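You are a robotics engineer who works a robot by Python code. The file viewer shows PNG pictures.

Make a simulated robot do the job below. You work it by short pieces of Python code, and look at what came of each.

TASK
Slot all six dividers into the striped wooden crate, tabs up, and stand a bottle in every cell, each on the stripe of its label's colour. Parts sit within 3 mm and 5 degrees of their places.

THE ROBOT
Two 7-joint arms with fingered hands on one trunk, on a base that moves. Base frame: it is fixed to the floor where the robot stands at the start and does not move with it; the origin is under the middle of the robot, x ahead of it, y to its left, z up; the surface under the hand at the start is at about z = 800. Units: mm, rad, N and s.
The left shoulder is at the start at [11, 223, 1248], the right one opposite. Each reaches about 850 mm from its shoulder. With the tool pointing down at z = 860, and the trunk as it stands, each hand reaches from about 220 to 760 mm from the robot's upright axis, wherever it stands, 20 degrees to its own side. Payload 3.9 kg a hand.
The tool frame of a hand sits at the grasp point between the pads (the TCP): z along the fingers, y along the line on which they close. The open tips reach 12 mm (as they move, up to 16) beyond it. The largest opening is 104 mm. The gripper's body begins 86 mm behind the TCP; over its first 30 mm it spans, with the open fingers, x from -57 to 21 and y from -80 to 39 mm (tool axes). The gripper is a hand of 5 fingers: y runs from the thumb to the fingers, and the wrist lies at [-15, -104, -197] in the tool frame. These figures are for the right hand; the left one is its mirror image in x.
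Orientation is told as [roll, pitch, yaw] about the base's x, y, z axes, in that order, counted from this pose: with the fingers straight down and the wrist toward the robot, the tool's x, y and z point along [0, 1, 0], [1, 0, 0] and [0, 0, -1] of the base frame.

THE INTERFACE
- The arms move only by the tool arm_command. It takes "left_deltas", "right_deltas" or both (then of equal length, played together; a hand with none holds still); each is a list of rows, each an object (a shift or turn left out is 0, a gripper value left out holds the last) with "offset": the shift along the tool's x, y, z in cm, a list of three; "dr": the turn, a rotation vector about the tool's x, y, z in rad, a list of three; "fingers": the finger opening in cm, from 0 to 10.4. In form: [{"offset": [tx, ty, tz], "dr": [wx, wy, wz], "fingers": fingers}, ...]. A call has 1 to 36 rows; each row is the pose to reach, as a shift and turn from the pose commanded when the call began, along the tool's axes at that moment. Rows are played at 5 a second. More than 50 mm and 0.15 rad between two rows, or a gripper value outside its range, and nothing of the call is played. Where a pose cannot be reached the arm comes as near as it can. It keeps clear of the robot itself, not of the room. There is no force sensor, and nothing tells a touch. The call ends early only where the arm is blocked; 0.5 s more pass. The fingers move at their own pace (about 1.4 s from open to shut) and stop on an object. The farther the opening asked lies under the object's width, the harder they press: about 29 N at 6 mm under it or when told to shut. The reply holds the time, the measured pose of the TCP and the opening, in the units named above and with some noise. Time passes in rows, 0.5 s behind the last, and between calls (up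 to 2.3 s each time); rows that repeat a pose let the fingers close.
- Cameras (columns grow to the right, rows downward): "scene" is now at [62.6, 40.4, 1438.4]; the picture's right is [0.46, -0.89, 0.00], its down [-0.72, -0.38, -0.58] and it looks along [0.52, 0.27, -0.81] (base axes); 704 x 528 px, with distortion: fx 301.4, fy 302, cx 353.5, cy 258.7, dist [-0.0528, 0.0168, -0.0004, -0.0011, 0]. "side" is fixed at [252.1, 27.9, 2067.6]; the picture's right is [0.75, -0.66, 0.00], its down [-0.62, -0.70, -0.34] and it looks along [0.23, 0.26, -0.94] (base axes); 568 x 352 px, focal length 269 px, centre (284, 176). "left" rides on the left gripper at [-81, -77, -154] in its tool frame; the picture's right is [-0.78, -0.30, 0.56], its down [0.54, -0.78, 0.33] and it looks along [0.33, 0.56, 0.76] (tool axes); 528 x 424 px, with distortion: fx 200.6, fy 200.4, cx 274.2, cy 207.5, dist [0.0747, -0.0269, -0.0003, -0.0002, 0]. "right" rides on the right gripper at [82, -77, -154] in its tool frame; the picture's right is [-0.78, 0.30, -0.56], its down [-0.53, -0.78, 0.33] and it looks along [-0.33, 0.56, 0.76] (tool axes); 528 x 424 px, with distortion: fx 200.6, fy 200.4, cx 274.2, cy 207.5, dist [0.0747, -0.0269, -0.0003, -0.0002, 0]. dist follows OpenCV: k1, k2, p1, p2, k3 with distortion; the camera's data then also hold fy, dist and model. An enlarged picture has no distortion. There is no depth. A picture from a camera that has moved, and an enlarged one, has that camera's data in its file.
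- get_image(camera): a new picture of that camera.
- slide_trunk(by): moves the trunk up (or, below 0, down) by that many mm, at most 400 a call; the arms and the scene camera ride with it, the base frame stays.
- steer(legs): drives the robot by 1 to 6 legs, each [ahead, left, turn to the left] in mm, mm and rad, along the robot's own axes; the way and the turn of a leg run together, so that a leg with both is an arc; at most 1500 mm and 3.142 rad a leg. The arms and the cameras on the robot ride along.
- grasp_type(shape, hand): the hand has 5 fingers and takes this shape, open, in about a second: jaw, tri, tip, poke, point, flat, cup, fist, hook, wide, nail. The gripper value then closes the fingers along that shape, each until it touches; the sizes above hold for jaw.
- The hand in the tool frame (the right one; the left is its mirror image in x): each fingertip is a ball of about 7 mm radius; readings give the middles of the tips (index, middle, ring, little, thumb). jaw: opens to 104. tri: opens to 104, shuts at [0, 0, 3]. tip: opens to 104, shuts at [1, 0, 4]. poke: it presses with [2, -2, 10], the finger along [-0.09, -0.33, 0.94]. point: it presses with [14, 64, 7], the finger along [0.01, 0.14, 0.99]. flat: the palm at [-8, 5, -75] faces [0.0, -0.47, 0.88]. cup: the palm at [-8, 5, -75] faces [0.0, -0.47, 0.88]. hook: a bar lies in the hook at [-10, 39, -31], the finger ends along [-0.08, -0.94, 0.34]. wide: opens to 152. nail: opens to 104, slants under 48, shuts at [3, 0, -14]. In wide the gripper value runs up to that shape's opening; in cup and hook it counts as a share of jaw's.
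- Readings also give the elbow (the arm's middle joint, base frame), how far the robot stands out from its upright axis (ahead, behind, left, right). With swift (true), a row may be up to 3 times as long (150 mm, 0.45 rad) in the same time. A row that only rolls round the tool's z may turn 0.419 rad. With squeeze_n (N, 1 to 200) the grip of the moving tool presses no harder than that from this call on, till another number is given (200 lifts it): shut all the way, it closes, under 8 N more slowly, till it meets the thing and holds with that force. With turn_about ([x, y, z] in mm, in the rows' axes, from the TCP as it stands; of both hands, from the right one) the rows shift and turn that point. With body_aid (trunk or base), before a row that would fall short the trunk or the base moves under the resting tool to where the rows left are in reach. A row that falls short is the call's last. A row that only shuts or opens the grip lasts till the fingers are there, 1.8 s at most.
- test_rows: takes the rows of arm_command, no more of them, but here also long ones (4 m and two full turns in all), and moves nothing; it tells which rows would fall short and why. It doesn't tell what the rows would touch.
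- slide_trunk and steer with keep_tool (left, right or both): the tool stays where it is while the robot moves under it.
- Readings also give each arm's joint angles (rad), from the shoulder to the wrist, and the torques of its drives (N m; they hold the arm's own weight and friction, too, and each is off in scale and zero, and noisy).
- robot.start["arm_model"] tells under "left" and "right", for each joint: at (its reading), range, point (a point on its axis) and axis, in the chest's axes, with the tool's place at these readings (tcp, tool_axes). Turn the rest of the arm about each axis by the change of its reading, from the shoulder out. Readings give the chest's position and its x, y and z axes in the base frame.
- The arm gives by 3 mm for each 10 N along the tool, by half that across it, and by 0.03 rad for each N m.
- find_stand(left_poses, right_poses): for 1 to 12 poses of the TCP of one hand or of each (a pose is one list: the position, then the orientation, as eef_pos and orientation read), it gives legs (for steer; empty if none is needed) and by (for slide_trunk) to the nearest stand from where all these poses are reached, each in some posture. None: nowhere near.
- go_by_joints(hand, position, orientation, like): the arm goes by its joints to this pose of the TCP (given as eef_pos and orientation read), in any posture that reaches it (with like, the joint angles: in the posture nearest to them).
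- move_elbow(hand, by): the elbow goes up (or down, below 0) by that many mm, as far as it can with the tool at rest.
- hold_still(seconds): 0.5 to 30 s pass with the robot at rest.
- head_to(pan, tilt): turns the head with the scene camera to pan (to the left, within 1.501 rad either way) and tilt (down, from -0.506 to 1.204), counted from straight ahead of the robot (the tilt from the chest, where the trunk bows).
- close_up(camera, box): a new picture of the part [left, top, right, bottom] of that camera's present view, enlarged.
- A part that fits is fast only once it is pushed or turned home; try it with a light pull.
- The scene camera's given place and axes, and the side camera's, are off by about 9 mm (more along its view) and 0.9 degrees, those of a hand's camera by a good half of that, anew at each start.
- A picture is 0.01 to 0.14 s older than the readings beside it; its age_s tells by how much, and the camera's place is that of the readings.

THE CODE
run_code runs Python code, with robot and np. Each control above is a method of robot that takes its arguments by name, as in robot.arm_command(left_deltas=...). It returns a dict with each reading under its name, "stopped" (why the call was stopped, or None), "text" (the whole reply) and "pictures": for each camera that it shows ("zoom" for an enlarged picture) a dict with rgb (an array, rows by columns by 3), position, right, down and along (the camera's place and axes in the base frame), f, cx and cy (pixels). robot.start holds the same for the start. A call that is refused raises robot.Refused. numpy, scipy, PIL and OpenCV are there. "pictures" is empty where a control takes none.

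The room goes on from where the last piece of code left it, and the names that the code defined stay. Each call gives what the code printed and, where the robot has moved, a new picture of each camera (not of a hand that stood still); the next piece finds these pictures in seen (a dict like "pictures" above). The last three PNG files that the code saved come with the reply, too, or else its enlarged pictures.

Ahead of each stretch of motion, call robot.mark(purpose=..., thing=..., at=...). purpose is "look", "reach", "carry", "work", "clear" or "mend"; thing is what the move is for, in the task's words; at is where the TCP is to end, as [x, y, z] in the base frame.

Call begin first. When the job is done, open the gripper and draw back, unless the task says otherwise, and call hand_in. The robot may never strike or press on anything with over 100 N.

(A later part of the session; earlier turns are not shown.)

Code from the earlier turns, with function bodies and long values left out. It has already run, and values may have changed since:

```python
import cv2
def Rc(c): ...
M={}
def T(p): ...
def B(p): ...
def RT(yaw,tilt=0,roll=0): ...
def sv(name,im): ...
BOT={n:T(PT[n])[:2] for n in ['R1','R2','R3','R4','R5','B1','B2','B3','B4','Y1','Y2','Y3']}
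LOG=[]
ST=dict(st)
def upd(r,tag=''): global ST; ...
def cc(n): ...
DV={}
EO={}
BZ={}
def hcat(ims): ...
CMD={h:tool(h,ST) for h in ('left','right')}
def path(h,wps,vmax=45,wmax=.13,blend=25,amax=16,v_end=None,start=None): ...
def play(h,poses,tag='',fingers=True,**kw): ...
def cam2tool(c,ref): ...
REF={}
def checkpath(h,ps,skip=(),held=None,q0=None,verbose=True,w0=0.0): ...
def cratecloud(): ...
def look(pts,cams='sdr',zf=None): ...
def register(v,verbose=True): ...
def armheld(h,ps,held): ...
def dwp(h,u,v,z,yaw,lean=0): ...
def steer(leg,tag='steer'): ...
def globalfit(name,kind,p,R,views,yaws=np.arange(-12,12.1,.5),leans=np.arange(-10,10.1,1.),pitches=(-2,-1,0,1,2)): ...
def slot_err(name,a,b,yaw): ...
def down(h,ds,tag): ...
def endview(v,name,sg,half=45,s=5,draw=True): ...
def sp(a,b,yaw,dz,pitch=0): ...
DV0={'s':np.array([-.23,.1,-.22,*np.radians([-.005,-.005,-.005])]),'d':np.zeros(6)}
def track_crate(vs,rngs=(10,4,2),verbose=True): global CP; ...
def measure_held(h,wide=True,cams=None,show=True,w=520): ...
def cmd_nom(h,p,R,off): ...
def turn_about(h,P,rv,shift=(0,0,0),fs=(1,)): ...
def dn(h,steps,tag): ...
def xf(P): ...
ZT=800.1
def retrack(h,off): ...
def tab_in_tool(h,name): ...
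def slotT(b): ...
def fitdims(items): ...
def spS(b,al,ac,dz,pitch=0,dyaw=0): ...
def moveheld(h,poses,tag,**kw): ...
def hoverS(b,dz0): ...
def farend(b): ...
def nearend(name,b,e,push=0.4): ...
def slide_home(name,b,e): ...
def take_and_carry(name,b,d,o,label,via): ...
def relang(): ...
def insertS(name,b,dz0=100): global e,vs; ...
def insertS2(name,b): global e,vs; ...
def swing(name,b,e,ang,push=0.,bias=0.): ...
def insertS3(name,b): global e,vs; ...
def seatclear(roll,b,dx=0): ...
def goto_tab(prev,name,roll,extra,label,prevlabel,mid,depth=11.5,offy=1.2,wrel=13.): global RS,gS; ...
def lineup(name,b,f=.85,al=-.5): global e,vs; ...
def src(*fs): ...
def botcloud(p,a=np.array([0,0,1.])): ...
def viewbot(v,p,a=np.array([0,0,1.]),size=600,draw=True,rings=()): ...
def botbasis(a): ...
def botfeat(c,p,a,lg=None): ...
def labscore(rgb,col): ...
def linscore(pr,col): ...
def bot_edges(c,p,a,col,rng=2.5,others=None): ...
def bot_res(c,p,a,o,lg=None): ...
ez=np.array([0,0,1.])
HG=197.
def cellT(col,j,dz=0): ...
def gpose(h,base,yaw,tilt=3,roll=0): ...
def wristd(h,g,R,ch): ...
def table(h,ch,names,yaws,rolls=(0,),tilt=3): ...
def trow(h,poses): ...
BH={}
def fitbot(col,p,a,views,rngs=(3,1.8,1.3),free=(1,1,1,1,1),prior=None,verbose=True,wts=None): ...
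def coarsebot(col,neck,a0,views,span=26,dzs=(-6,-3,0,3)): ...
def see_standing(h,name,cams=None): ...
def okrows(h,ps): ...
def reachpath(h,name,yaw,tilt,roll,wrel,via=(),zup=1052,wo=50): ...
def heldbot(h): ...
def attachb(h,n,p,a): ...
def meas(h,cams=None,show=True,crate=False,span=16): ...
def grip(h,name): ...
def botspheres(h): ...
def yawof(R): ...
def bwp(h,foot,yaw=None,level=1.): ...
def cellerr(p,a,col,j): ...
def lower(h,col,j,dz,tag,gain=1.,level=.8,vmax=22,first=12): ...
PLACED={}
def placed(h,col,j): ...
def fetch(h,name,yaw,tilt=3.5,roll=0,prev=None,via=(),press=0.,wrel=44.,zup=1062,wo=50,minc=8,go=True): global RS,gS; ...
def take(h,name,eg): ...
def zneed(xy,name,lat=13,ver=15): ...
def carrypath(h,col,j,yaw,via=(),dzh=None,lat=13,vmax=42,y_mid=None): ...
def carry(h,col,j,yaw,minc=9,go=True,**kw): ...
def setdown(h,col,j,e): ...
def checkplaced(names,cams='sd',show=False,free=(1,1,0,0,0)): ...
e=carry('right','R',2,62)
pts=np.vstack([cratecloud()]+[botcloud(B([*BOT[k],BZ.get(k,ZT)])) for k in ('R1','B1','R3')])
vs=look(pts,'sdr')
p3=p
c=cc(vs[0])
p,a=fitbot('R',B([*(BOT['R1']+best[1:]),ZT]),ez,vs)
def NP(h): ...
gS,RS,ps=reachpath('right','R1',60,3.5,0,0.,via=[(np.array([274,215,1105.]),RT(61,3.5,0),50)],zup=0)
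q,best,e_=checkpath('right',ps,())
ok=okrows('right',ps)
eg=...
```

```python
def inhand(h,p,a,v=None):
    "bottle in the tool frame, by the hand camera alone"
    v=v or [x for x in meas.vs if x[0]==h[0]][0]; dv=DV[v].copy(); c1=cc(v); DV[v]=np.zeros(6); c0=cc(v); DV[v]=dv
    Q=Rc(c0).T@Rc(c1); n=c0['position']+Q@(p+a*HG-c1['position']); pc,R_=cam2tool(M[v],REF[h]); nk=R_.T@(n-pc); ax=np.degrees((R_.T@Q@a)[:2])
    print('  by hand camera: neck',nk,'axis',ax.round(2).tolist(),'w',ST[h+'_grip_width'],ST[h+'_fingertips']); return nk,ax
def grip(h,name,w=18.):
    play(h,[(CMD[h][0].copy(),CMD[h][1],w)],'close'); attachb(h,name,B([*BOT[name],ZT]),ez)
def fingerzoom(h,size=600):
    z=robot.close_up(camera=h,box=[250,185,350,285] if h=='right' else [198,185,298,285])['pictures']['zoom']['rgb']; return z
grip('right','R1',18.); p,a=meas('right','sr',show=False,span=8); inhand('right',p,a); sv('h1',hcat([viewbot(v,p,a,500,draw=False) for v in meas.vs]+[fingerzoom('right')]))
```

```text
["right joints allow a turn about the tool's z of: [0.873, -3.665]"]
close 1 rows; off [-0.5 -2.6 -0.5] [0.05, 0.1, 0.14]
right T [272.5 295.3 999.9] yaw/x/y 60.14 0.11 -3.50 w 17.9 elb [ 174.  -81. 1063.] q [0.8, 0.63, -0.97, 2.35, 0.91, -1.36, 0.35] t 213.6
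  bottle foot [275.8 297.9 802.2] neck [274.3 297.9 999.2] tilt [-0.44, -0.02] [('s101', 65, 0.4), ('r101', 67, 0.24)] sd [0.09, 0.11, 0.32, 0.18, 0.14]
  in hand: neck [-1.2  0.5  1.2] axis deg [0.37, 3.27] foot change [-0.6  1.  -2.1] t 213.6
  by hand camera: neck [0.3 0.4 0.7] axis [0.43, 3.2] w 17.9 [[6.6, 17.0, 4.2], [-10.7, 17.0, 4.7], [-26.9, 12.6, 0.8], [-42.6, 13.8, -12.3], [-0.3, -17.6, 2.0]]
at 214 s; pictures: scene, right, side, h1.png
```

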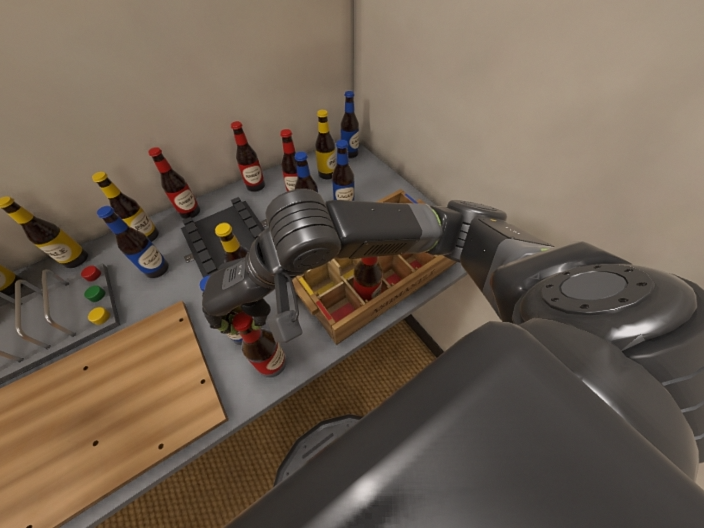

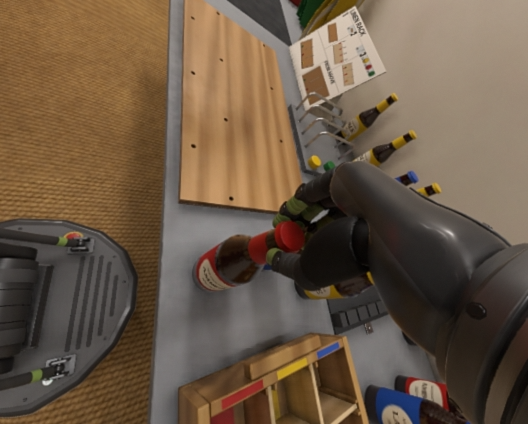

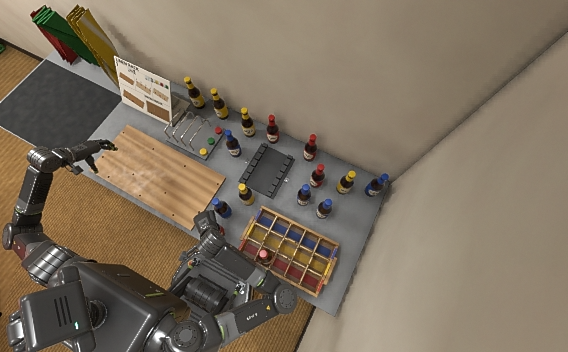

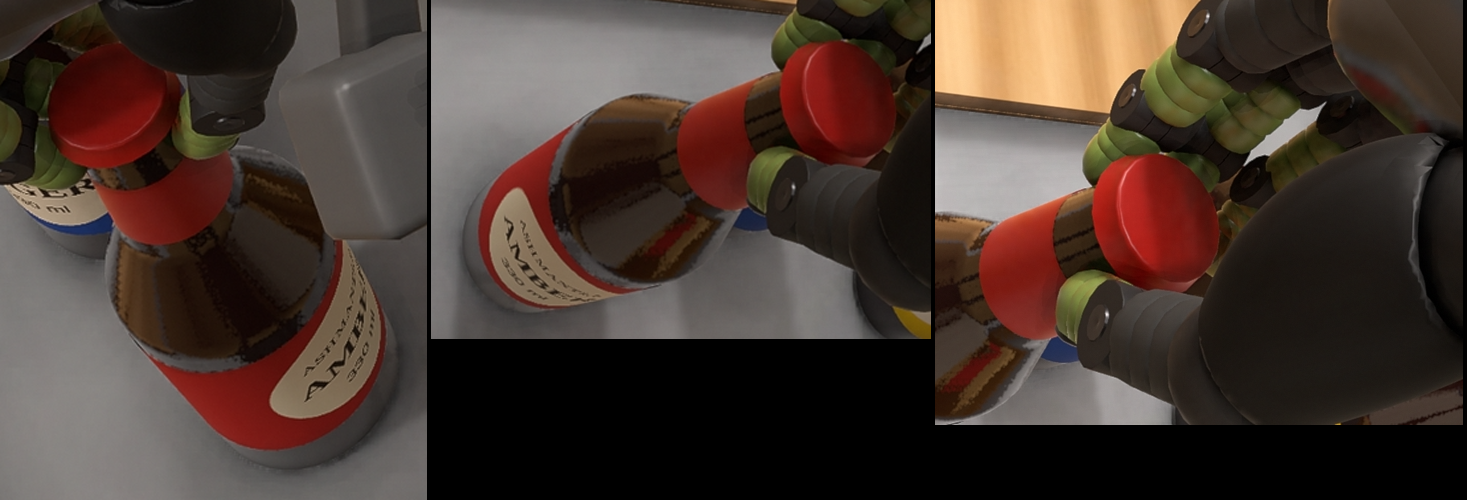

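```python
attachb('right','R1',B([*BOT['R1'],ZT]),ez)
robot.mark(purpose='carry',thing='red-label bottle',at=B(gpose('right',cellT('R',2),62)[0]).round().tolist())
dn('right',[(0,0,3),(0,0,9),(0,0,17),(0,0,23),(0,0,25)],'lift'); p,a=meas('right','sr',crate=True,span=10); inhand('right',p,a)
```

```text
["right joints allow a turn about the tool's z of: [0.873, -3.665]"]
lift 5 rows; off [ 0.6 -0.7  0.6] [-0.12, 0.27, -0.09]
right T [ 273.6  297.3 1026. ] yaw/x/y 59.91 0.17 -3.27 w 19.5 elb [ 187.  -79. 1077.] q [0.86, 0.61, -0.94, 2.37, 0.97, -1.42, 0.38] t 215.1
crate [350.1 -24.8] 0.38 moved [0. 0.] [(55, np.float64(0.11))]
  bottle foot [275.5 299.9 819.8] neck [ 275.4  295.6 1016.8] tilt [-0.04, -1.24] [('s102', 70, 0.12), ('r102', 63, 0.1)] sd [0.08, 0.09, 0.3, 0.17, 0.13]
  in hand: neck [-3.3 -1.3  8.5] axis deg [-0.59, 2.41] foot change [0.5 2.2 5.4] t 215.1
  by hand camera: neck [-1.5 -0.1  8.5] axis [-0.45, 2.2] w 19.5 [[6.6, 17.0, 4.2], [-11.2, 15.8, 3.6], [-27.3, 11.1, 0.7], [-42.6, 13.8, -12.3], [0.1, -18.9, 3.1]]
at 215 s; pictures: scene, right, side, h1.png
```

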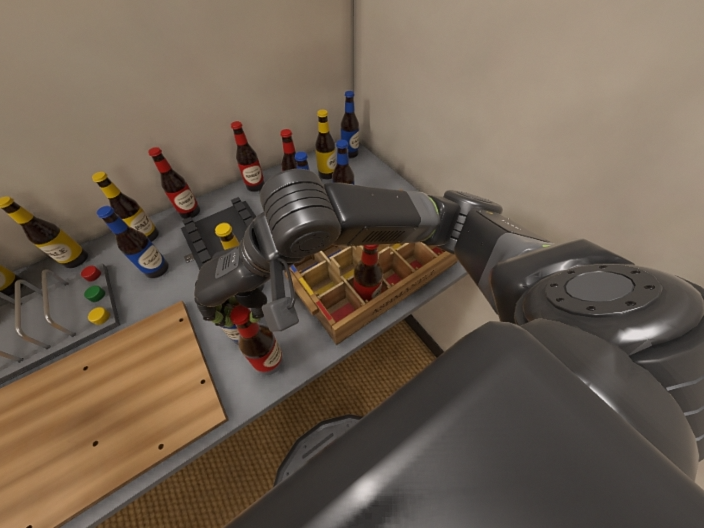

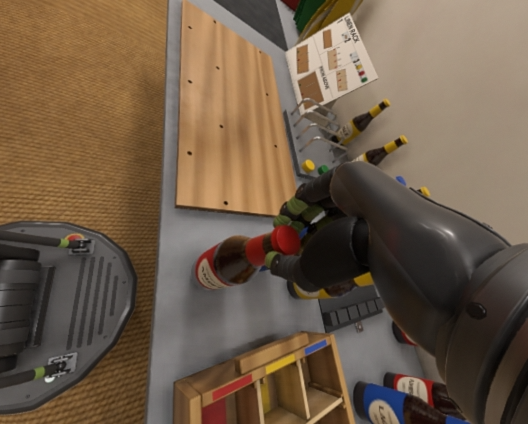

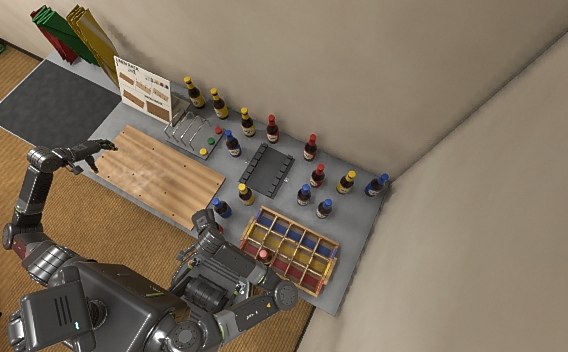

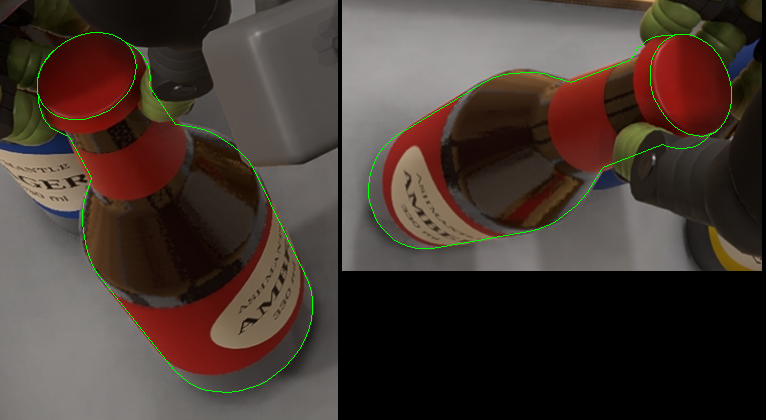

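```python
upd(robot.hold_still(seconds=2.0),'hold'); p,a=meas('right','sr',crate=True,span=8,show=False); inhand('right',p,a); sv('h1',hcat([viewbot(v,p,a,500,draw=False) for v in meas.vs]+[fingerzoom('right')]))
```

```text
crate [350.  -24.9] 0.37 moved [-0.  -0.1] [(56, np.float64(0.11))]
  bottle foot [276.3 299.7 817.4] neck [ 276.4  296.  1014.4] tilt [0.03, -1.08] [('s103', 70, 0.16), ('r103', 64, 0.22)] sd [0.11, 0.11, 0.45, 0.23, 0.17]
  in hand: neck [-4.  -0.7 11. ] axis deg [-0.56, 2.58] foot change [-0.7  0.   2.4] t 217.1
  by hand camera: neck [-2.5  0.4 12. ] axis [-0.32, 2.4] w 17.7 [[6.6, 17.0, 4.2], [-11.0, 16.1, 4.6], [-27.3, 11.1, 0.7], [-42.6, 13.8, -12.3], [0.0, -19.7, 3.0]]
at 217 s; pictures: scene, side, h1.png
```

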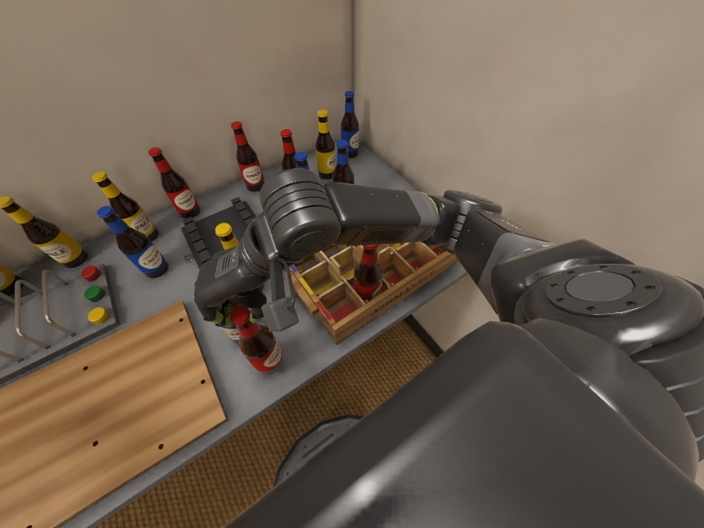

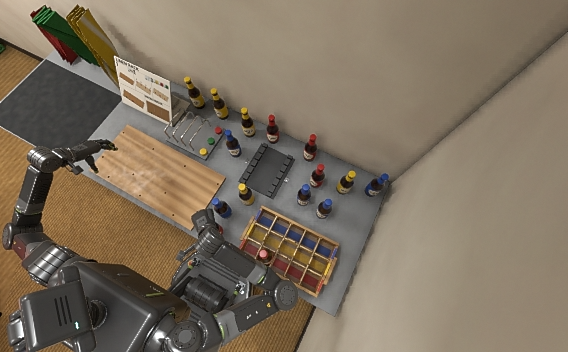

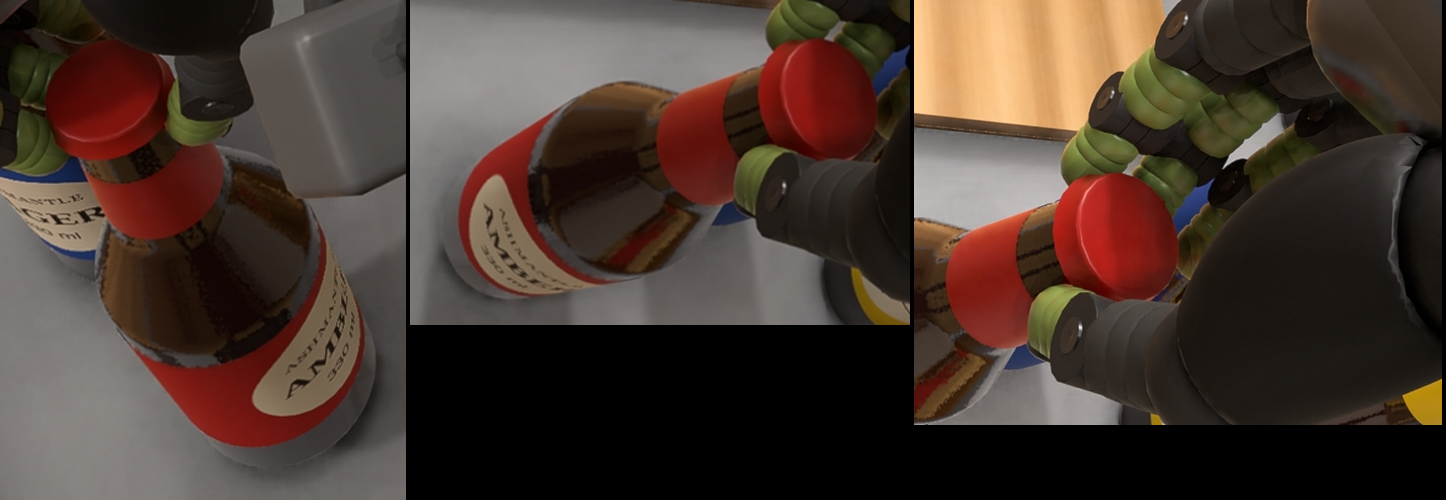

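```python
robot.mark(purpose='mend',thing='red-label bottle',at=(CMD['right'][0]-[0,0,28]).round().tolist())
f=T(p); ps=path('right',[(*bwp('right',[f[0],f[1],ZT-.3],None,1.),None)],vmax=9,wmax=.03,amax=5,v_end=2)
play('right',ps,'down',fingers=False); p,a=meas('right','sr',crate=True,span=8); inhand('right',p,a)
```

```text
["right joints allow a turn about the tool's z of: [0.873, -3.665]"]
down 4 rows; off [-0.5 -0.6  0.2] [0.33, -0.0, 0.05]
right T [ 272.3  301.2 1008. ] yaw/x/y 60.06 -0.40 -2.86 w 19.5 elb [ 182.  -74. 1066.] q [0.83, 0.6, -0.98, 2.35, 0.91, -1.41, 0.38] t 218.5
crate [350.1 -24.9] 0.38 moved [ 0. -0.] [(49, np.float64(0.12))]
  bottle foot [273.8 303.1 801.7] neck [274.7 301.  998.7] tilt [0.26, -0.61] [('s104', 66, 0.05), ('r104', 62, 0.08)] sd [0.08, 0.09, 0.3, 0.16, 0.13]
  in hand: neck [-2.  -0.2  9.1] axis deg [-1.1, 2.18] foot change [ 3.8  1.8 -1.9] t 218.5
  by hand camera: neck [-1.3  0.1  8.9] axis [-0.85, 2.27] w 19.5 [[6.6, 17.0, 4.2], [-10.6, 16.0, 4.3], [-27.3, 11.1, 0.7], [-42.6, 13.8, -12.3], [0.0, -18.7, 2.8]]
at 218 s; pictures: scene, right, side, h1.png
```

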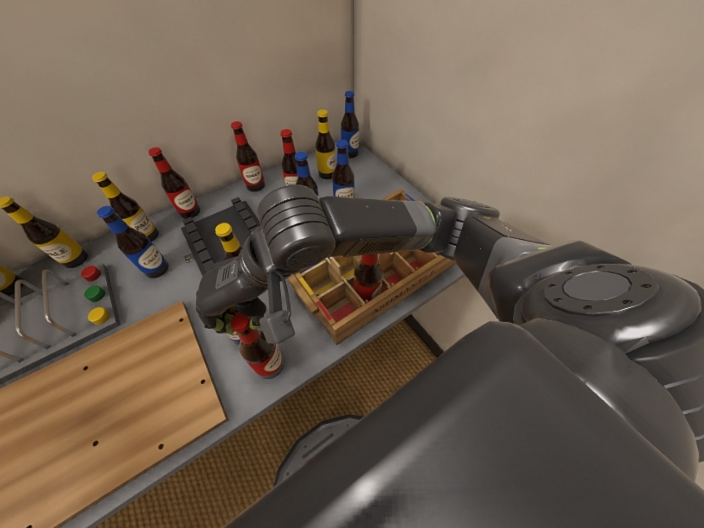

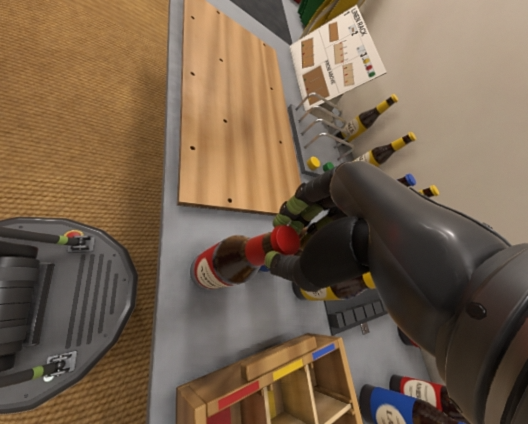

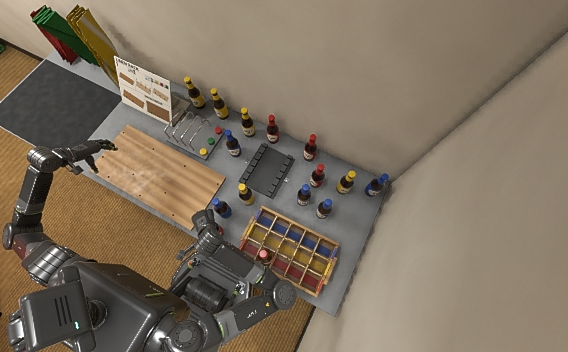

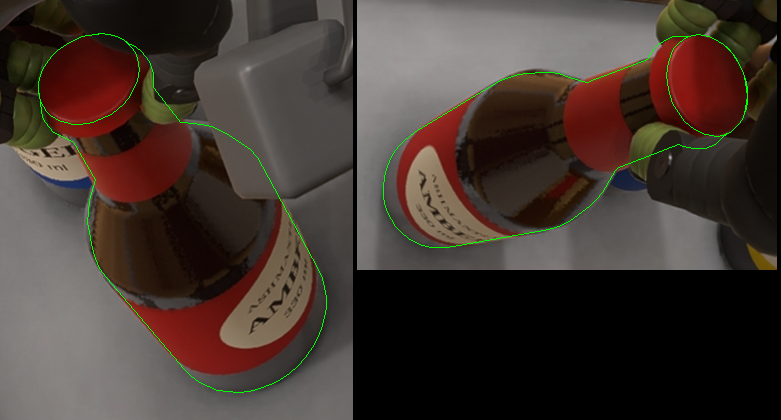

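```python
def inhand1(v,col,h='right',nk0=(-1.5,0,6),ax0=(0,3)):
    dv=DV.get(v,np.zeros(6)).copy(); DV[v]=np.zeros(6); pc,R_=cam2tool(M[v],REF[h]); a=np.r_[np.radians(ax0),-1.]; a=R_@a/np.linalg.norm(a); nk=pc+R_@np.array(nk0,float)
    p,a=coarsebot(col,nk,a,[v],10); p,a=fitbot(col,p,a,[v],rngs=(3,2,1.5,1.2),verbose=False); DV[v]=dv
    nk=R_.T@(p+a*HG-pc); ax=np.degrees((R_.T@a)[:2]); print(v,'neck',nk,'axis',ax.round(2).tolist(),fitbot.info,'w',M[v]['st'][h+'_grip_width'],'t',M[v]['st']['clock']); return nk,ax
for n in (90,91,92,93,94,95,96,100,101,102,103,104): inhand1('r%d'%n,'R')
```

```text
r90 neck [-2.2  1.   4.1] axis [-0.26, 2.94] [('r90', 71, 0.03)] w 49.0 t 180.9
r91 neck [-4.2  2.2  3.9] axis [-0.69, 3.23] [('r91', 67, 0.03)] w 16.5 t 182.9
r92 neck [-4.4  2.   4.5] axis [-0.78, 3.7] [('r92', 68, 0.04)] w 15.3 t 184.4
r93 neck [-5.1  1.6  4.8] axis [-0.56, 3.55] [('r93', 62, 0.03)] w 14.1 t 188.8
r94 neck [-5.3  1.6  4.9] axis [-0.93, 3.62] [('r94', 63, 0.05)] w 13.6 t 190.0
r95 neck [-6.1  3.4  7.3] axis [-0.73, 5.35] [('r95', 50, 0.3)] w 13.6 t 191.6
r96 neck [-3.7 -0.7  2.9] axis [-0.1, 3.15] [('r96', 71, 0.04)] w 49.1 t 196.5
r100 neck [-0.8  0.8  2.3] axis [0.11, 3.26] [('r100', 67, 0.03)] w 49.5 t 212.0
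r101 neck [-1.   1.9  2.6] axis [0.07, 3.61] [('r101', 65, 0.03)] w 17.9 t 213.6
r102 neck [-1.7  0.2  8.8] axis [-0.5, 2.25] [('r102', 63, 0.04)] w 19.5 t 215.1
r103 neck [-1.9  0.   9.6] axis [-0.17, 2.4] [('r103', 64, 0.04)] w 17.7 t 217.1
r104 neck [-1.6  0.3  9.4] axis [-0.96, 2.31] [('r104', 62, 0.04)] w 19.5 t 218.5
at 218 s; pictures: none, as the robot has not moved
```

```python
def quality(col,p,a,v): c=cc(v); r=bot_res(c,p,a,bot_edges(c,p,a,col,1.2)); return float(np.exp(-(r/.18)**2).sum())
def meas(h,cams=None,show=True,crate=True,span=14):
    n=BH[h][0]; p0,a0=heldbot(h); pts=botcloud(p0,a0); col=n[0]
    vs=look(np.vstack([pts,cratecloud()]) if crate else pts,cams or 'sd'+h[0])
    if crate:
        if any(v[0]=='d' for v in vs): track_crate(vs,rngs=(4,2))
        for v in vs: register(v,False)
    else:
        for v in vs: DV[v]=DV0[v[0]].copy() if v[0] in DV0 else np.zeros(6)
    vh=[v for v in vs if v[0]==h[0]][0]; nk=p0+a0*HG; C=[]
    for p,a in ((p0,a0),coarsebot(col,nk,a0,[vh],span,(-6,-4,-2,0,2,4)),coarsebot(col,nk,a0,[v for v in vs if v[0]!='d'],span)):
        p,a=fitbot(col,p,a,[vh],rngs=(3,2,1.5,1.2),verbose=False); C.append((quality(col,p,a,vh),p,a,fitbot.info))
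    meas.q,p,a,info=max(C,key=lambda c:c[0]); print('  foot',T(p),'quality %.0f'%meas.q,info,'marks',len(EO.get(vh,[])),DV[vh][:3])
    for v in vs:
        if v[0]=='s':
            p2,a2=fitbot(col,p,a,[v],rngs=(3,2,1.3),free=(1,1,0,0,0),verbose=False)
            if fitbot.info[0][1]>20: print('  scene camera says',T(p2-p),fitbot.info)
    old=BH[h]; attachb(h,n,p,a); meas.vs=vs; meas.nk,meas.ax=inhand(h,p,a,vh)
    if show: sv('h1',hcat([viewbot(v,p,a,420) for v in vs if v[0]!='d']))
    return p,a
def setdown(h,col,j,e):
    if e is None: return 'not carried'
    if np.abs(e[:2]).max()>9 or meas.q<30: return 'hover'
    lower(h,col,j,60,'enter',gain=.85); p,a=meas(h); e=cellerr(p,a,col,j); setdown.e=e
    if not(np.abs(e[:2]).max()<3.2 and abs(e[2]-60)<3.5 and meas.q>22): return 'enter'
    lower(h,col,j,-1.2,'set',gain=.8); p,a=meas(h); e=cellerr(p,a,col,j); setdown.e=e
    if np.abs(e[:2]).max()<1.8 and e[2]<1.6 and np.degrees(np.hypot(*a[:2]))<1.5 and meas.q>18: placed(h,col,j); return 'done'
    return 'set'
p,a=meas('right','sdr',show=False); BOT['R1']=T(p)[:2].copy()
e=carry('right','R',2,62)
```

```text
crate [350. -25.] 0.37 moved [-0. -0.] [(49, np.float64(0.15)), (133, np.float64(0.15))]
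  foot [273.8 303.2 801.2] quality 55 [('r105', 64, 0.05)] marks 45 [-0.7  0.1 -0.1]
  scene camera says [ 0.1 -0.3  0. ] [('s105', 67, 0.11)]
  by hand camera: neck [-1.6  0.4  9.5] axis [-0.97, 2.33] w 19.5 [[6.6, 17.0, 4.2], [-10.6, 16.0, 4.3], [-27.3, 11.1, 0.7], [-42.6, 13.8, -12.3], [0.0, -18.7, 2.8]]
foot heights [(0, 856), (71, 899), (174, 950), (186, 950)] hover 928
10 rows; ik err 0.0 limit margins [1.95, 0.96, 1.6, 0.11, 1.13, 0.46, 2.57] end elbow [  91. -197. 1162.] [('held-R3', 14.5, '', [275.0, 118.0, 1135.0]), ('held-crate', 35.9, '', [273.0, 214.0, 1120.0]), ('held-B1', 38.6, '', [273.0, 302.0, 1019.0]), ('held-S1', 39.5, '', [275.0, 118.0, 1135.0])]
4 rows; ik err 0.0 limit margins [1.56, 1.37, 2.15, 0.14, 1.16, 0.55, 2.81] end elbow [  55. -205. 1148.] [('R3', 24.2, 't2', [275.0, 118.0, 1016.0]), ('wallR', 74.0, 'arm', [275.0, 118.0, 1026.0]), ('S1', 107.4, 'r3', [275.0, 118.0, 1016.0]), ('crate', 120.9, 't3', [275.0, 118.0, 1016.0])]
["right joints allow a turn about the tool's z of: [0.524, -3.316]"]
carryR1 10 rows; off [-0.1 -1.2  0.8] [-0.08, -0.01, -0.38]
right T [ 275.3  116.5 1135.6] yaw/x/y 61.57 -1.26 -2.18 w 18.4 elb [  92. -198. 1160.] q [0.81, 1.12, -0.35, 2.33, 1.7, -1.46, -0.04] t 221.0
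[[7.3, 17.2, 3.9], [-11.3, 17.0, 4.0], [-27.3, 11.1, 0.7], [-42.6, 13.8, -12.3], [0.1, -20.4, 3.5]]
crate [350.  -24.9] 0.37 moved [0.  0.1] [(98, np.float64(0.14)), (118, np.float64(0.12))]
  foot [275.5 119.5 928.7] quality 52 [('r106', 63, 0.05)] marks 37 [-0.5 -0.8 -0.8]
  scene camera says [-0.2  0.1  0. ] [('s106', 78, 0.11)]
  by hand camera: neck [-1.6  0.6  9.9] axis [-2.4, 1.62] w 18.4 [[7.3, 17.2, 3.9], [-11.3, 17.0, 4.0], [-27.3, 11.1, 0.7], [-42.6, 13.8, -12.3], [0.1, -20.4, 3.5]]
  foot - cell [ -2.3   2.6 118.9] tilt [0.83, -0.97]
at 221 s; pictures: scene, right, side, h1.png
```

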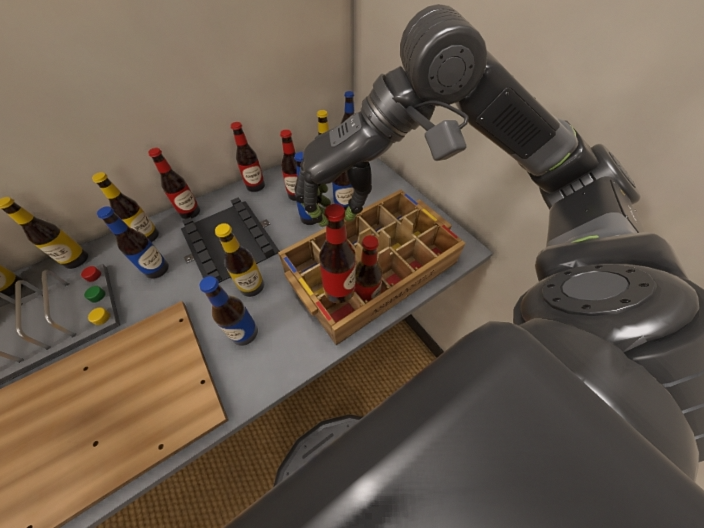

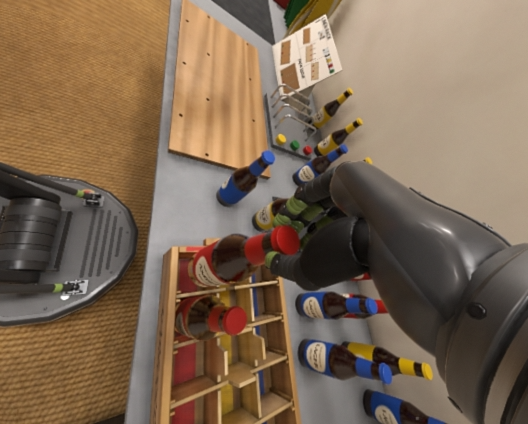

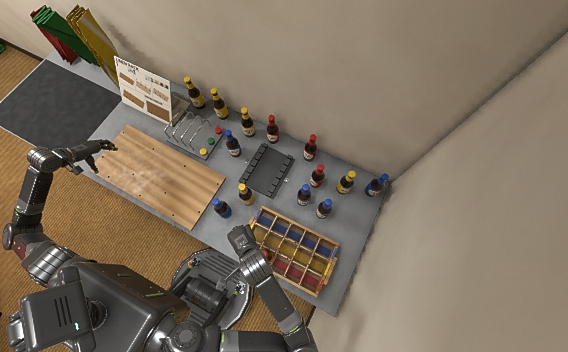

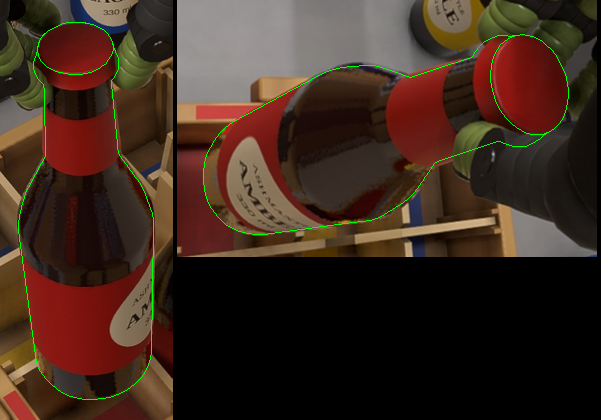

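```python
print(setdown('right','R',2,e))
```

```text
["right joints allow a turn about the tool's z of: [0.349, -3.491]"]
enter 5 rows; off [-0.4 -2.3 -1. ] [-0.09, -0.09, -0.19]
right T [ 274.6  115.9 1074.9] yaw/x/y 61.78 -2.29 -1.83 w 17.9 elb [  58. -201. 1150.] q [0.58, 1.18, -0.36, 2.38, 1.55, -1.3, -0.11] t 222.6
crate [350.  -24.9] 0.37 moved [-0.  -0.1] [(83, np.float64(0.13)), (121, np.float64(0.13))]
  foot [280.6 117.5 868. ] quality 48 [('r107', 61, 0.04)] marks 34 [-1.   0.  -0.1]
  scene camera says [-0.6  0.7  0. ] [('s107', 74, 0.11)]
  by hand camera: neck [-2.   0.5 10.3] axis [-1.52, 1.14] w 17.9 [[6.0, 16.9, 4.1], [-11.3, 17.0, 4.0], [-27.3, 11.1, 0.7], [-42.6, 13.8, -12.3], [0.1, -20.4, 3.5]]
  foot - cell [ 2.8  0.6 58.1] tilt [-0.8, -0.27]
["right joints allow a turn about the tool's z of: [0.349, -3.491]"]
set 5 rows; off [1.8 0.6 0.9] [-0.09, 0.1, -0.28]
right T [ 276.8  119.1 1017.6] yaw/x/y 61.70 -1.66 -1.26 w 17.8 elb [  42. -203. 1137.] q [0.43, 1.18, -0.42, 2.36, 1.41, -1.18, -0.17] t 224.1
crate [350.  -24.9] 0.37 moved [-0.   0.1] [(82, np.float64(0.1)), (118, np.float64(0.12))]
r108 few marks 23
  foot [281.  121.7 810.5] quality 36 [('r108', 49, 0.05)] marks 0 [-0.2 -0.2 -0.6]
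  scene camera says [-0.1  0.2  0. ] [('s108', 54, 0.06)]
  by hand camera: neck [-2.   1.   9.7] axis [-1.51, 0.16] w 17.8 [[6.3, 16.5, 6.2], [-11.3, 17.0, 4.0], [-27.3, 11.1, 0.7], [-42.6, 13.8, -12.3], [0.1, -20.4, 3.5]]
  foot - cell [3.2 4.7 0.7] tilt [-0.61, -0.79]
set
at 224 s; pictures: scene, right, side, h1.png
```

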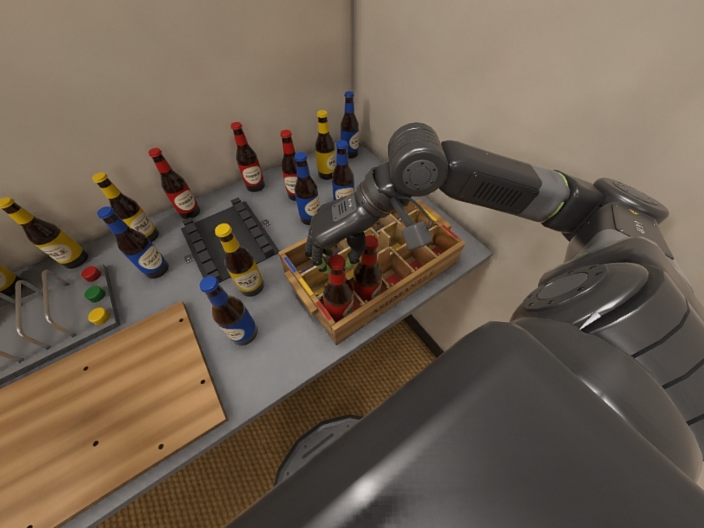

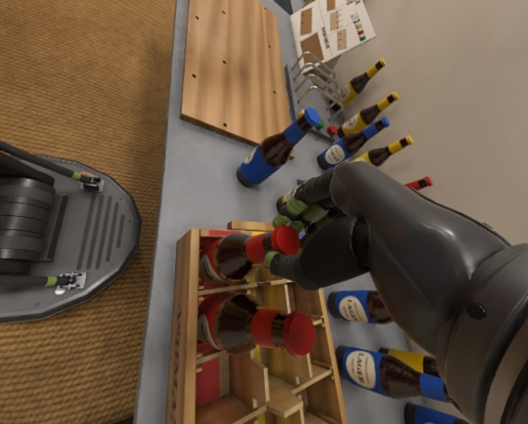

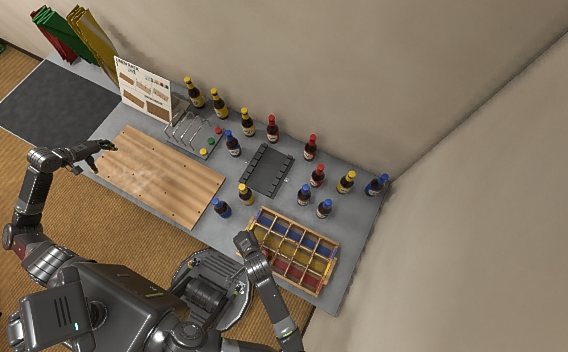

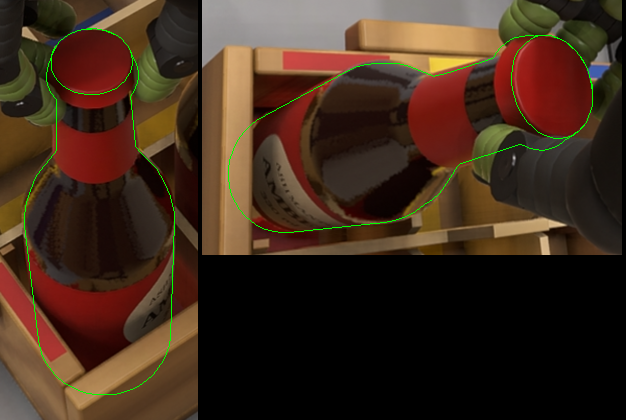

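```python
robot.mark(purpose='carry',thing='red-label bottle',at=(CMD['right'][0]+B([-3,-4,0])).round().tolist())
e=setdown.e
dn('right',[(-.5*e[0],-.4*e[1],3.),(-.95*e[0],-.95*e[1],4.),(-e[0],-e[1],4.)],'centre'); p,a=meas('right'); e=cellerr(p,a,'R',2)
```

```text
["right joints allow a turn about the tool's z of: [0.349, -3.491]"]
centre 3 rows; off [0.1 1.2 0.1] [-0.11, 0.17, -0.28]
right T [ 272.   115.  1020.8] yaw/x/y 61.70 -1.60 -1.20 w 19.7 elb [  37. -206. 1146.] q [0.41, 1.21, -0.4, 2.37, 1.44, -1.16, -0.18] t 226.1
crate [350.1 -24.9] 0.37 moved [ 0.1 -0. ] [(84, np.float64(0.17)), (111, np.float64(0.14))]
  foot [272.9 116.6 813.5] quality 30 [('r109', 52, 0.07)] marks 29 [-1.   0.1 -0.2]
  scene camera says [-0.3  0.7  0. ] [('s109', 60, 0.14)]
  by hand camera: neck [-2.2  1.8  9.9] axis [-2.61, 0.79] w 19.7 [[6.2, 17.0, 3.5], [-11.3, 17.0, 4.0], [-27.3, 11.1, 0.7], [-42.6, 13.8, -12.3], [-0.3, -18.6, 2.5]]
  foot - cell [-4.9 -0.3  3.7] tilt [0.77, -0.69]
at 226 s; pictures: scene, right, side, h1.png
```

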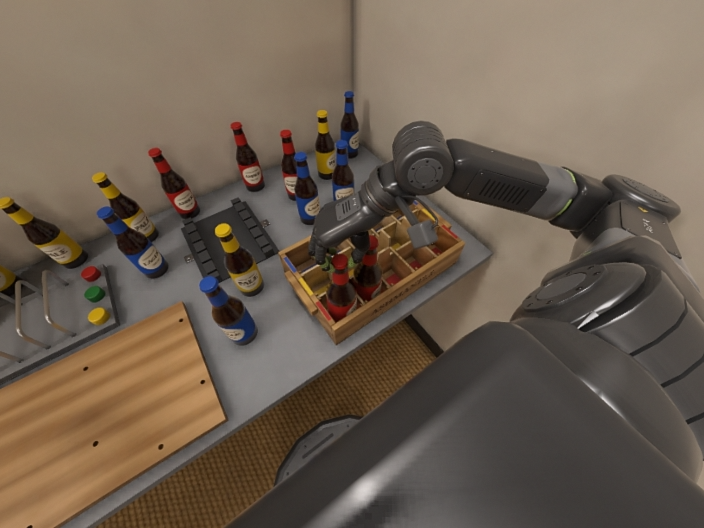

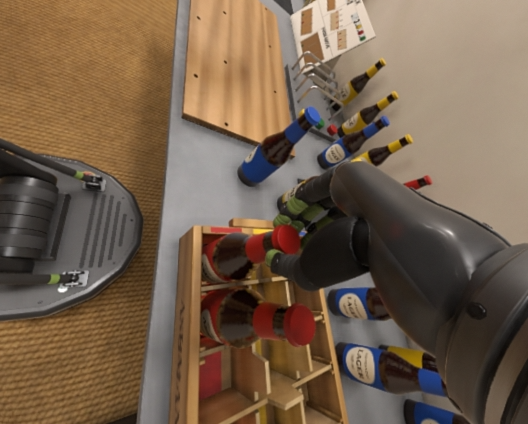

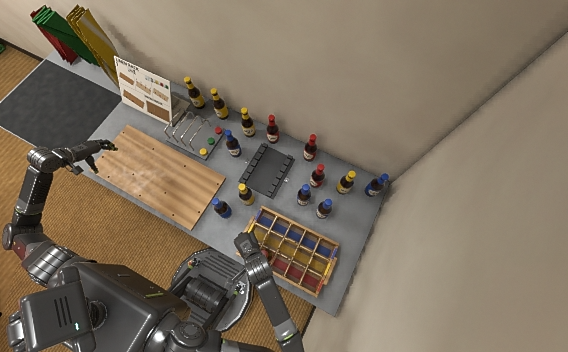

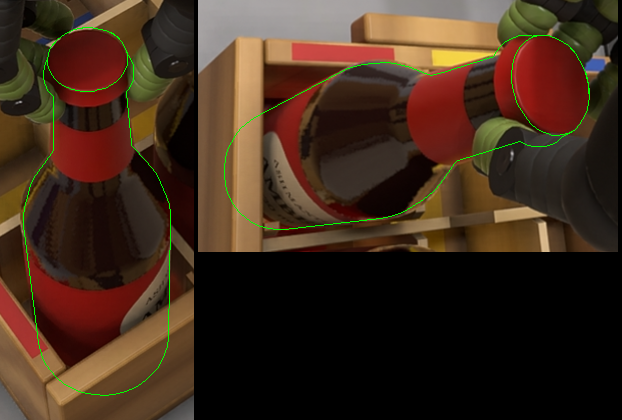

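```python
pc_,Rc0=CMD['right']
play('right',[(pc_+B([1.2,.2,0]),Rc0,14.7),(pc_+B([2.2,.4,0]),Rc0,14.7),(pc_+B([2.3,.4,0]),Rc0,14.7)],'tighten'); p,a=meas('right',show=False); e=cellerr(p,a,'R',2)
upd(robot.hold_still(seconds=1.1),'hold'); p,a=meas('right'); e=cellerr(p,a,'R',2)
```

```text
["right joints allow a turn about the tool's z of: [0.349, -3.491]"]
tighten 3 rows; off [ 1.3  0.1 -1.3] [-0.04, -0.06, -0.29]
right T [ 275.4  114.3 1019.4] yaw/x/y 61.69 -1.78 -1.38 w 17.2 elb [  36. -207. 1144.] q [0.41, 1.2, -0.4, 2.36, 1.44, -1.17, -0.18] t 227.2
crate [350.1 -24.9] 0.37 moved [-0.  -0.1] [(87, np.float64(0.17)), (112, np.float64(0.13))]
  foot [273.6 113.1 813.8] quality 35 [('r110', 53, 0.08)] marks 34 [-1.2 -0.2 -0.5]
  scene camera says [-0.3  0.8  0. ] [('s110', 62, 0.08)]
  by hand camera: neck [-2.3  1.6  9.2] axis [-2.77, 1.98] w 17.2 [[6.1, 15.5, 4.2], [-11.3, 17.0, 4.0], [-26.9, 10.5, -0.1], [-42.9, 11.5, -11.6], [-0.5, -16.9, 3.2]]
  foot - cell [-4.3 -3.8  3.9] tilt [1.45, 0.11]
crate [350.1 -24.9] 0.36 moved [0. 0.] [(88, np.float64(0.19)), (116, np.float64(0.15))]
  foot [275.4 113.4 813.6] quality 34 [('r111', 51, 0.07)] marks 36 [-1.2 -0.2 -0.6]
  scene camera says [-0.3  0.8  0. ] [('s111', 61, 0.07)]
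  by hand camera: neck [-2.   1.4  9.4] axis [-2.28, 1.58] w 16.4 [[7.2, 16.1, 3.9], [-11.3, 17.0, 4.0], [-26.9, 10.5, -0.1], [-42.9, 11.5, -11.6], [-0.5, -16.9, 3.2]]
  foot - cell [-2.4 -3.5  3.7] tilt [0.82, 0.01]
at 228 s; pictures: scene, right, side, h1.png
```

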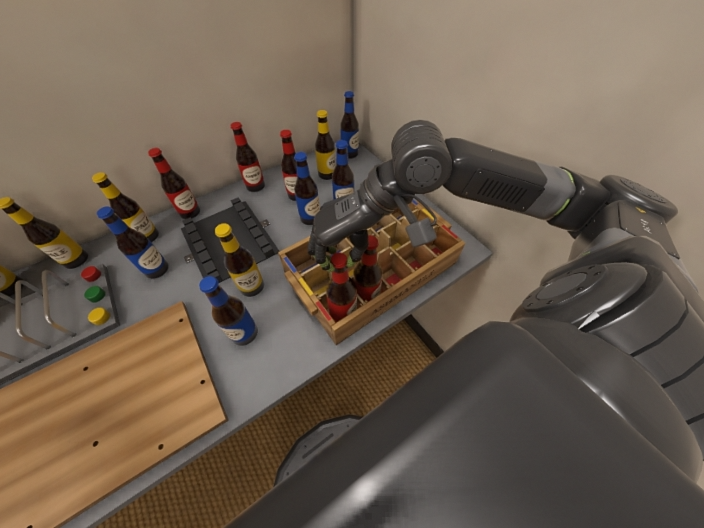

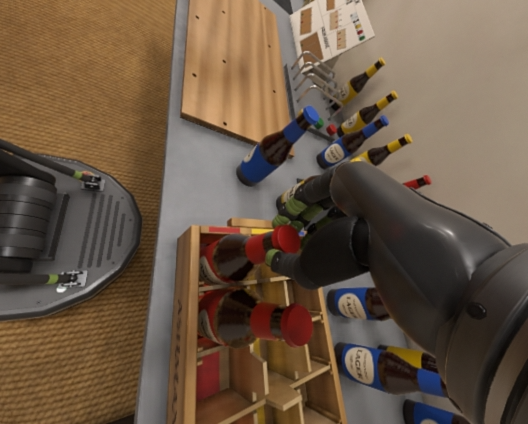

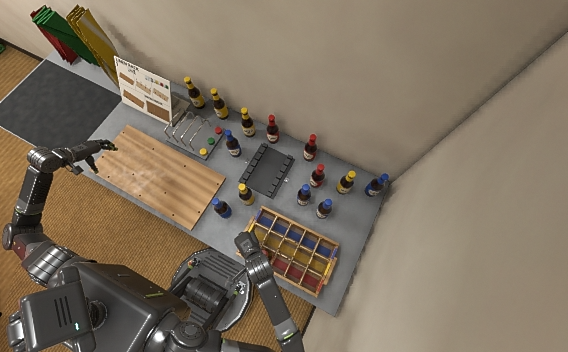

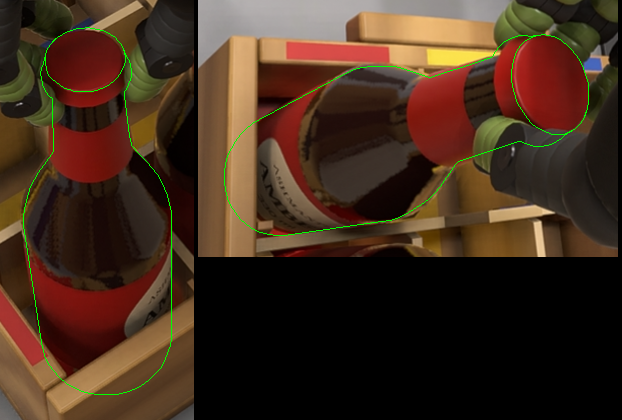

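```python
dn('right',[(.5,1.5,0),(1.0,2.9,-.5),(1.1,3.2,-1.)],'centre'); p,a=meas('right'); e=cellerr(p,a,'R',2)
```

```text
["right joints allow a turn about the tool's z of: [0.349, -3.491]"]
centre 3 rows; off [ 0.5  0.6 -0.4] [-0.11, 0.05, -0.23]
right T [ 275.7  117.9 1019.3] yaw/x/y 61.76 -1.72 -1.26 w 17.8 elb [  42. -203. 1138.] q [0.43, 1.18, -0.42, 2.36, 1.42, -1.18, -0.17] t 229.5
crate [350.1 -24.9] 0.37 moved [-0. -0.] [(85, np.float64(0.15)), (112, np.float64(0.12))]
  foot [279.8 117.  813.4] quality 36 [('r112', 47, 0.04)] marks 31 [ 0.4  0.5 -0.2]
  scene camera says [-0.2  0.7  0. ] [('s112', 64, 0.08)]
  by hand camera: neck [-2.4  1.   9. ] axis [-1.55, 1.0] w 17.8 [[5.9, 15.9, 4.3], [-9.9, 15.6, 4.5], [-26.9, 10.5, -0.1], [-42.9, 11.5, -11.6], [-0.4, -18.3, 3.4]]
  foot - cell [2.  0.2 3.6] tilt [-0.15, -0.07]
at 229 s; pictures: scene, right, side, h1.png
```

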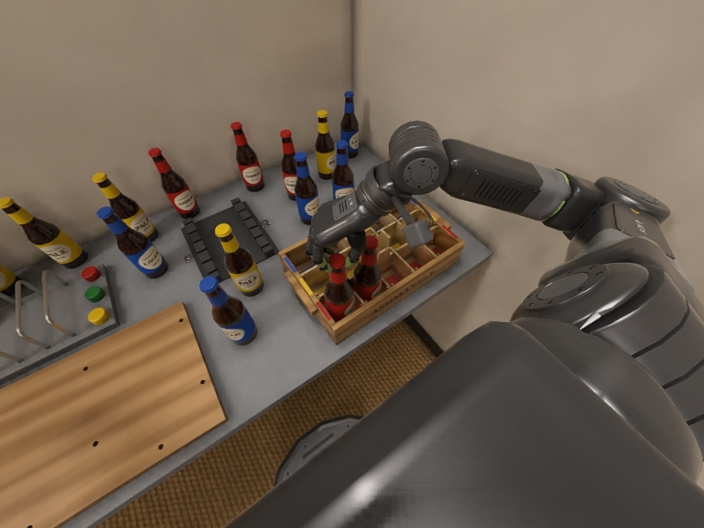

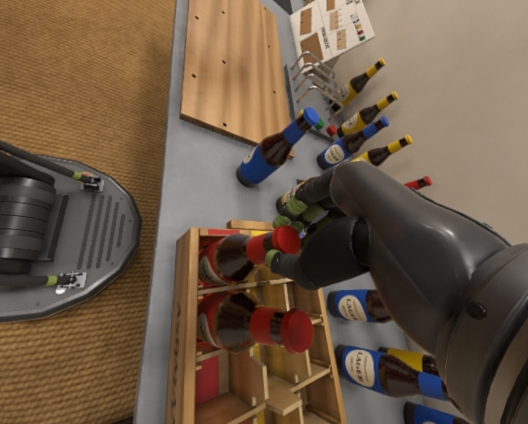

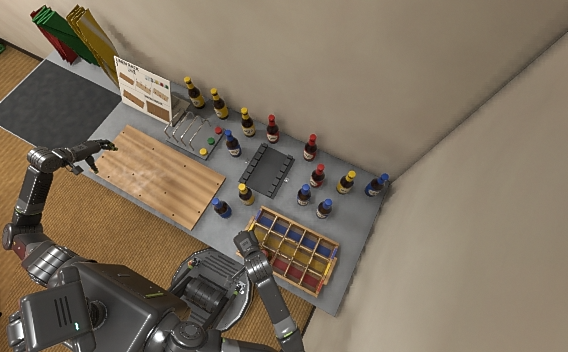

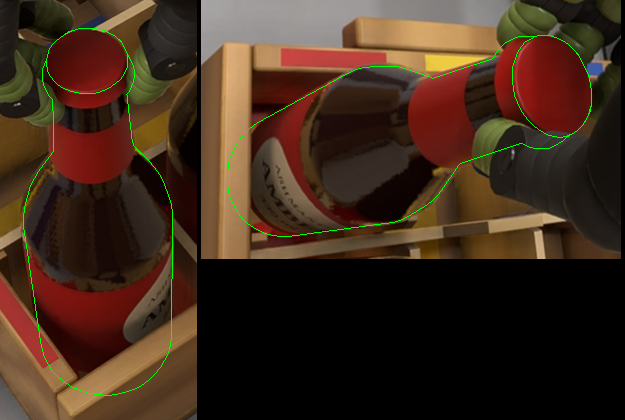

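```python
dn('right',[(-.7,0,-1.5),(-1.1,0,-3.5),(-1.2,0,-4.8)],'set'); p,a=meas('right'); e=cellerr(p,a,'R',2)
```

```text
["right joints allow a turn about the tool's z of: [0.349, -3.491]"]
set 3 rows; off [-0.5  0.3  1.6] [0.01, 0.04, -0.28]
right T [ 273.6  117.7 1016.5] yaw/x/y 61.70 -1.66 -1.38 w 17.1 elb [  37. -202. 1141.] q [0.41, 1.19, -0.41, 2.37, 1.42, -1.16, -0.18] t 230.6
crate [350.  -24.9] 0.37 moved [-0.  0.] [(81, np.float64(0.16)), (116, np.float64(0.12))]
  foot [271.9 116.7 811.2] quality 34 [('r113', 44, 0.03)] marks 25 [-1.2 -0.  -0.3]
  scene camera says [-0.3  0.6  0. ] [('s113', 57, 0.08)]
  by hand camera: neck [-2.3  1.6  8.5] axis [-2.83, 2.06] w 17.1 [[6.4, 16.3, 3.4], [-9.9, 15.6, 4.5], [-26.9, 10.5, -0.1], [-42.9, 11.5, -11.6], [0.4, -17.6, 2.7]]
  foot - cell [-5.9 -0.3  1.4] tilt [1.44, 0.2]
at 231 s; pictures: scene, side, h1.png
```

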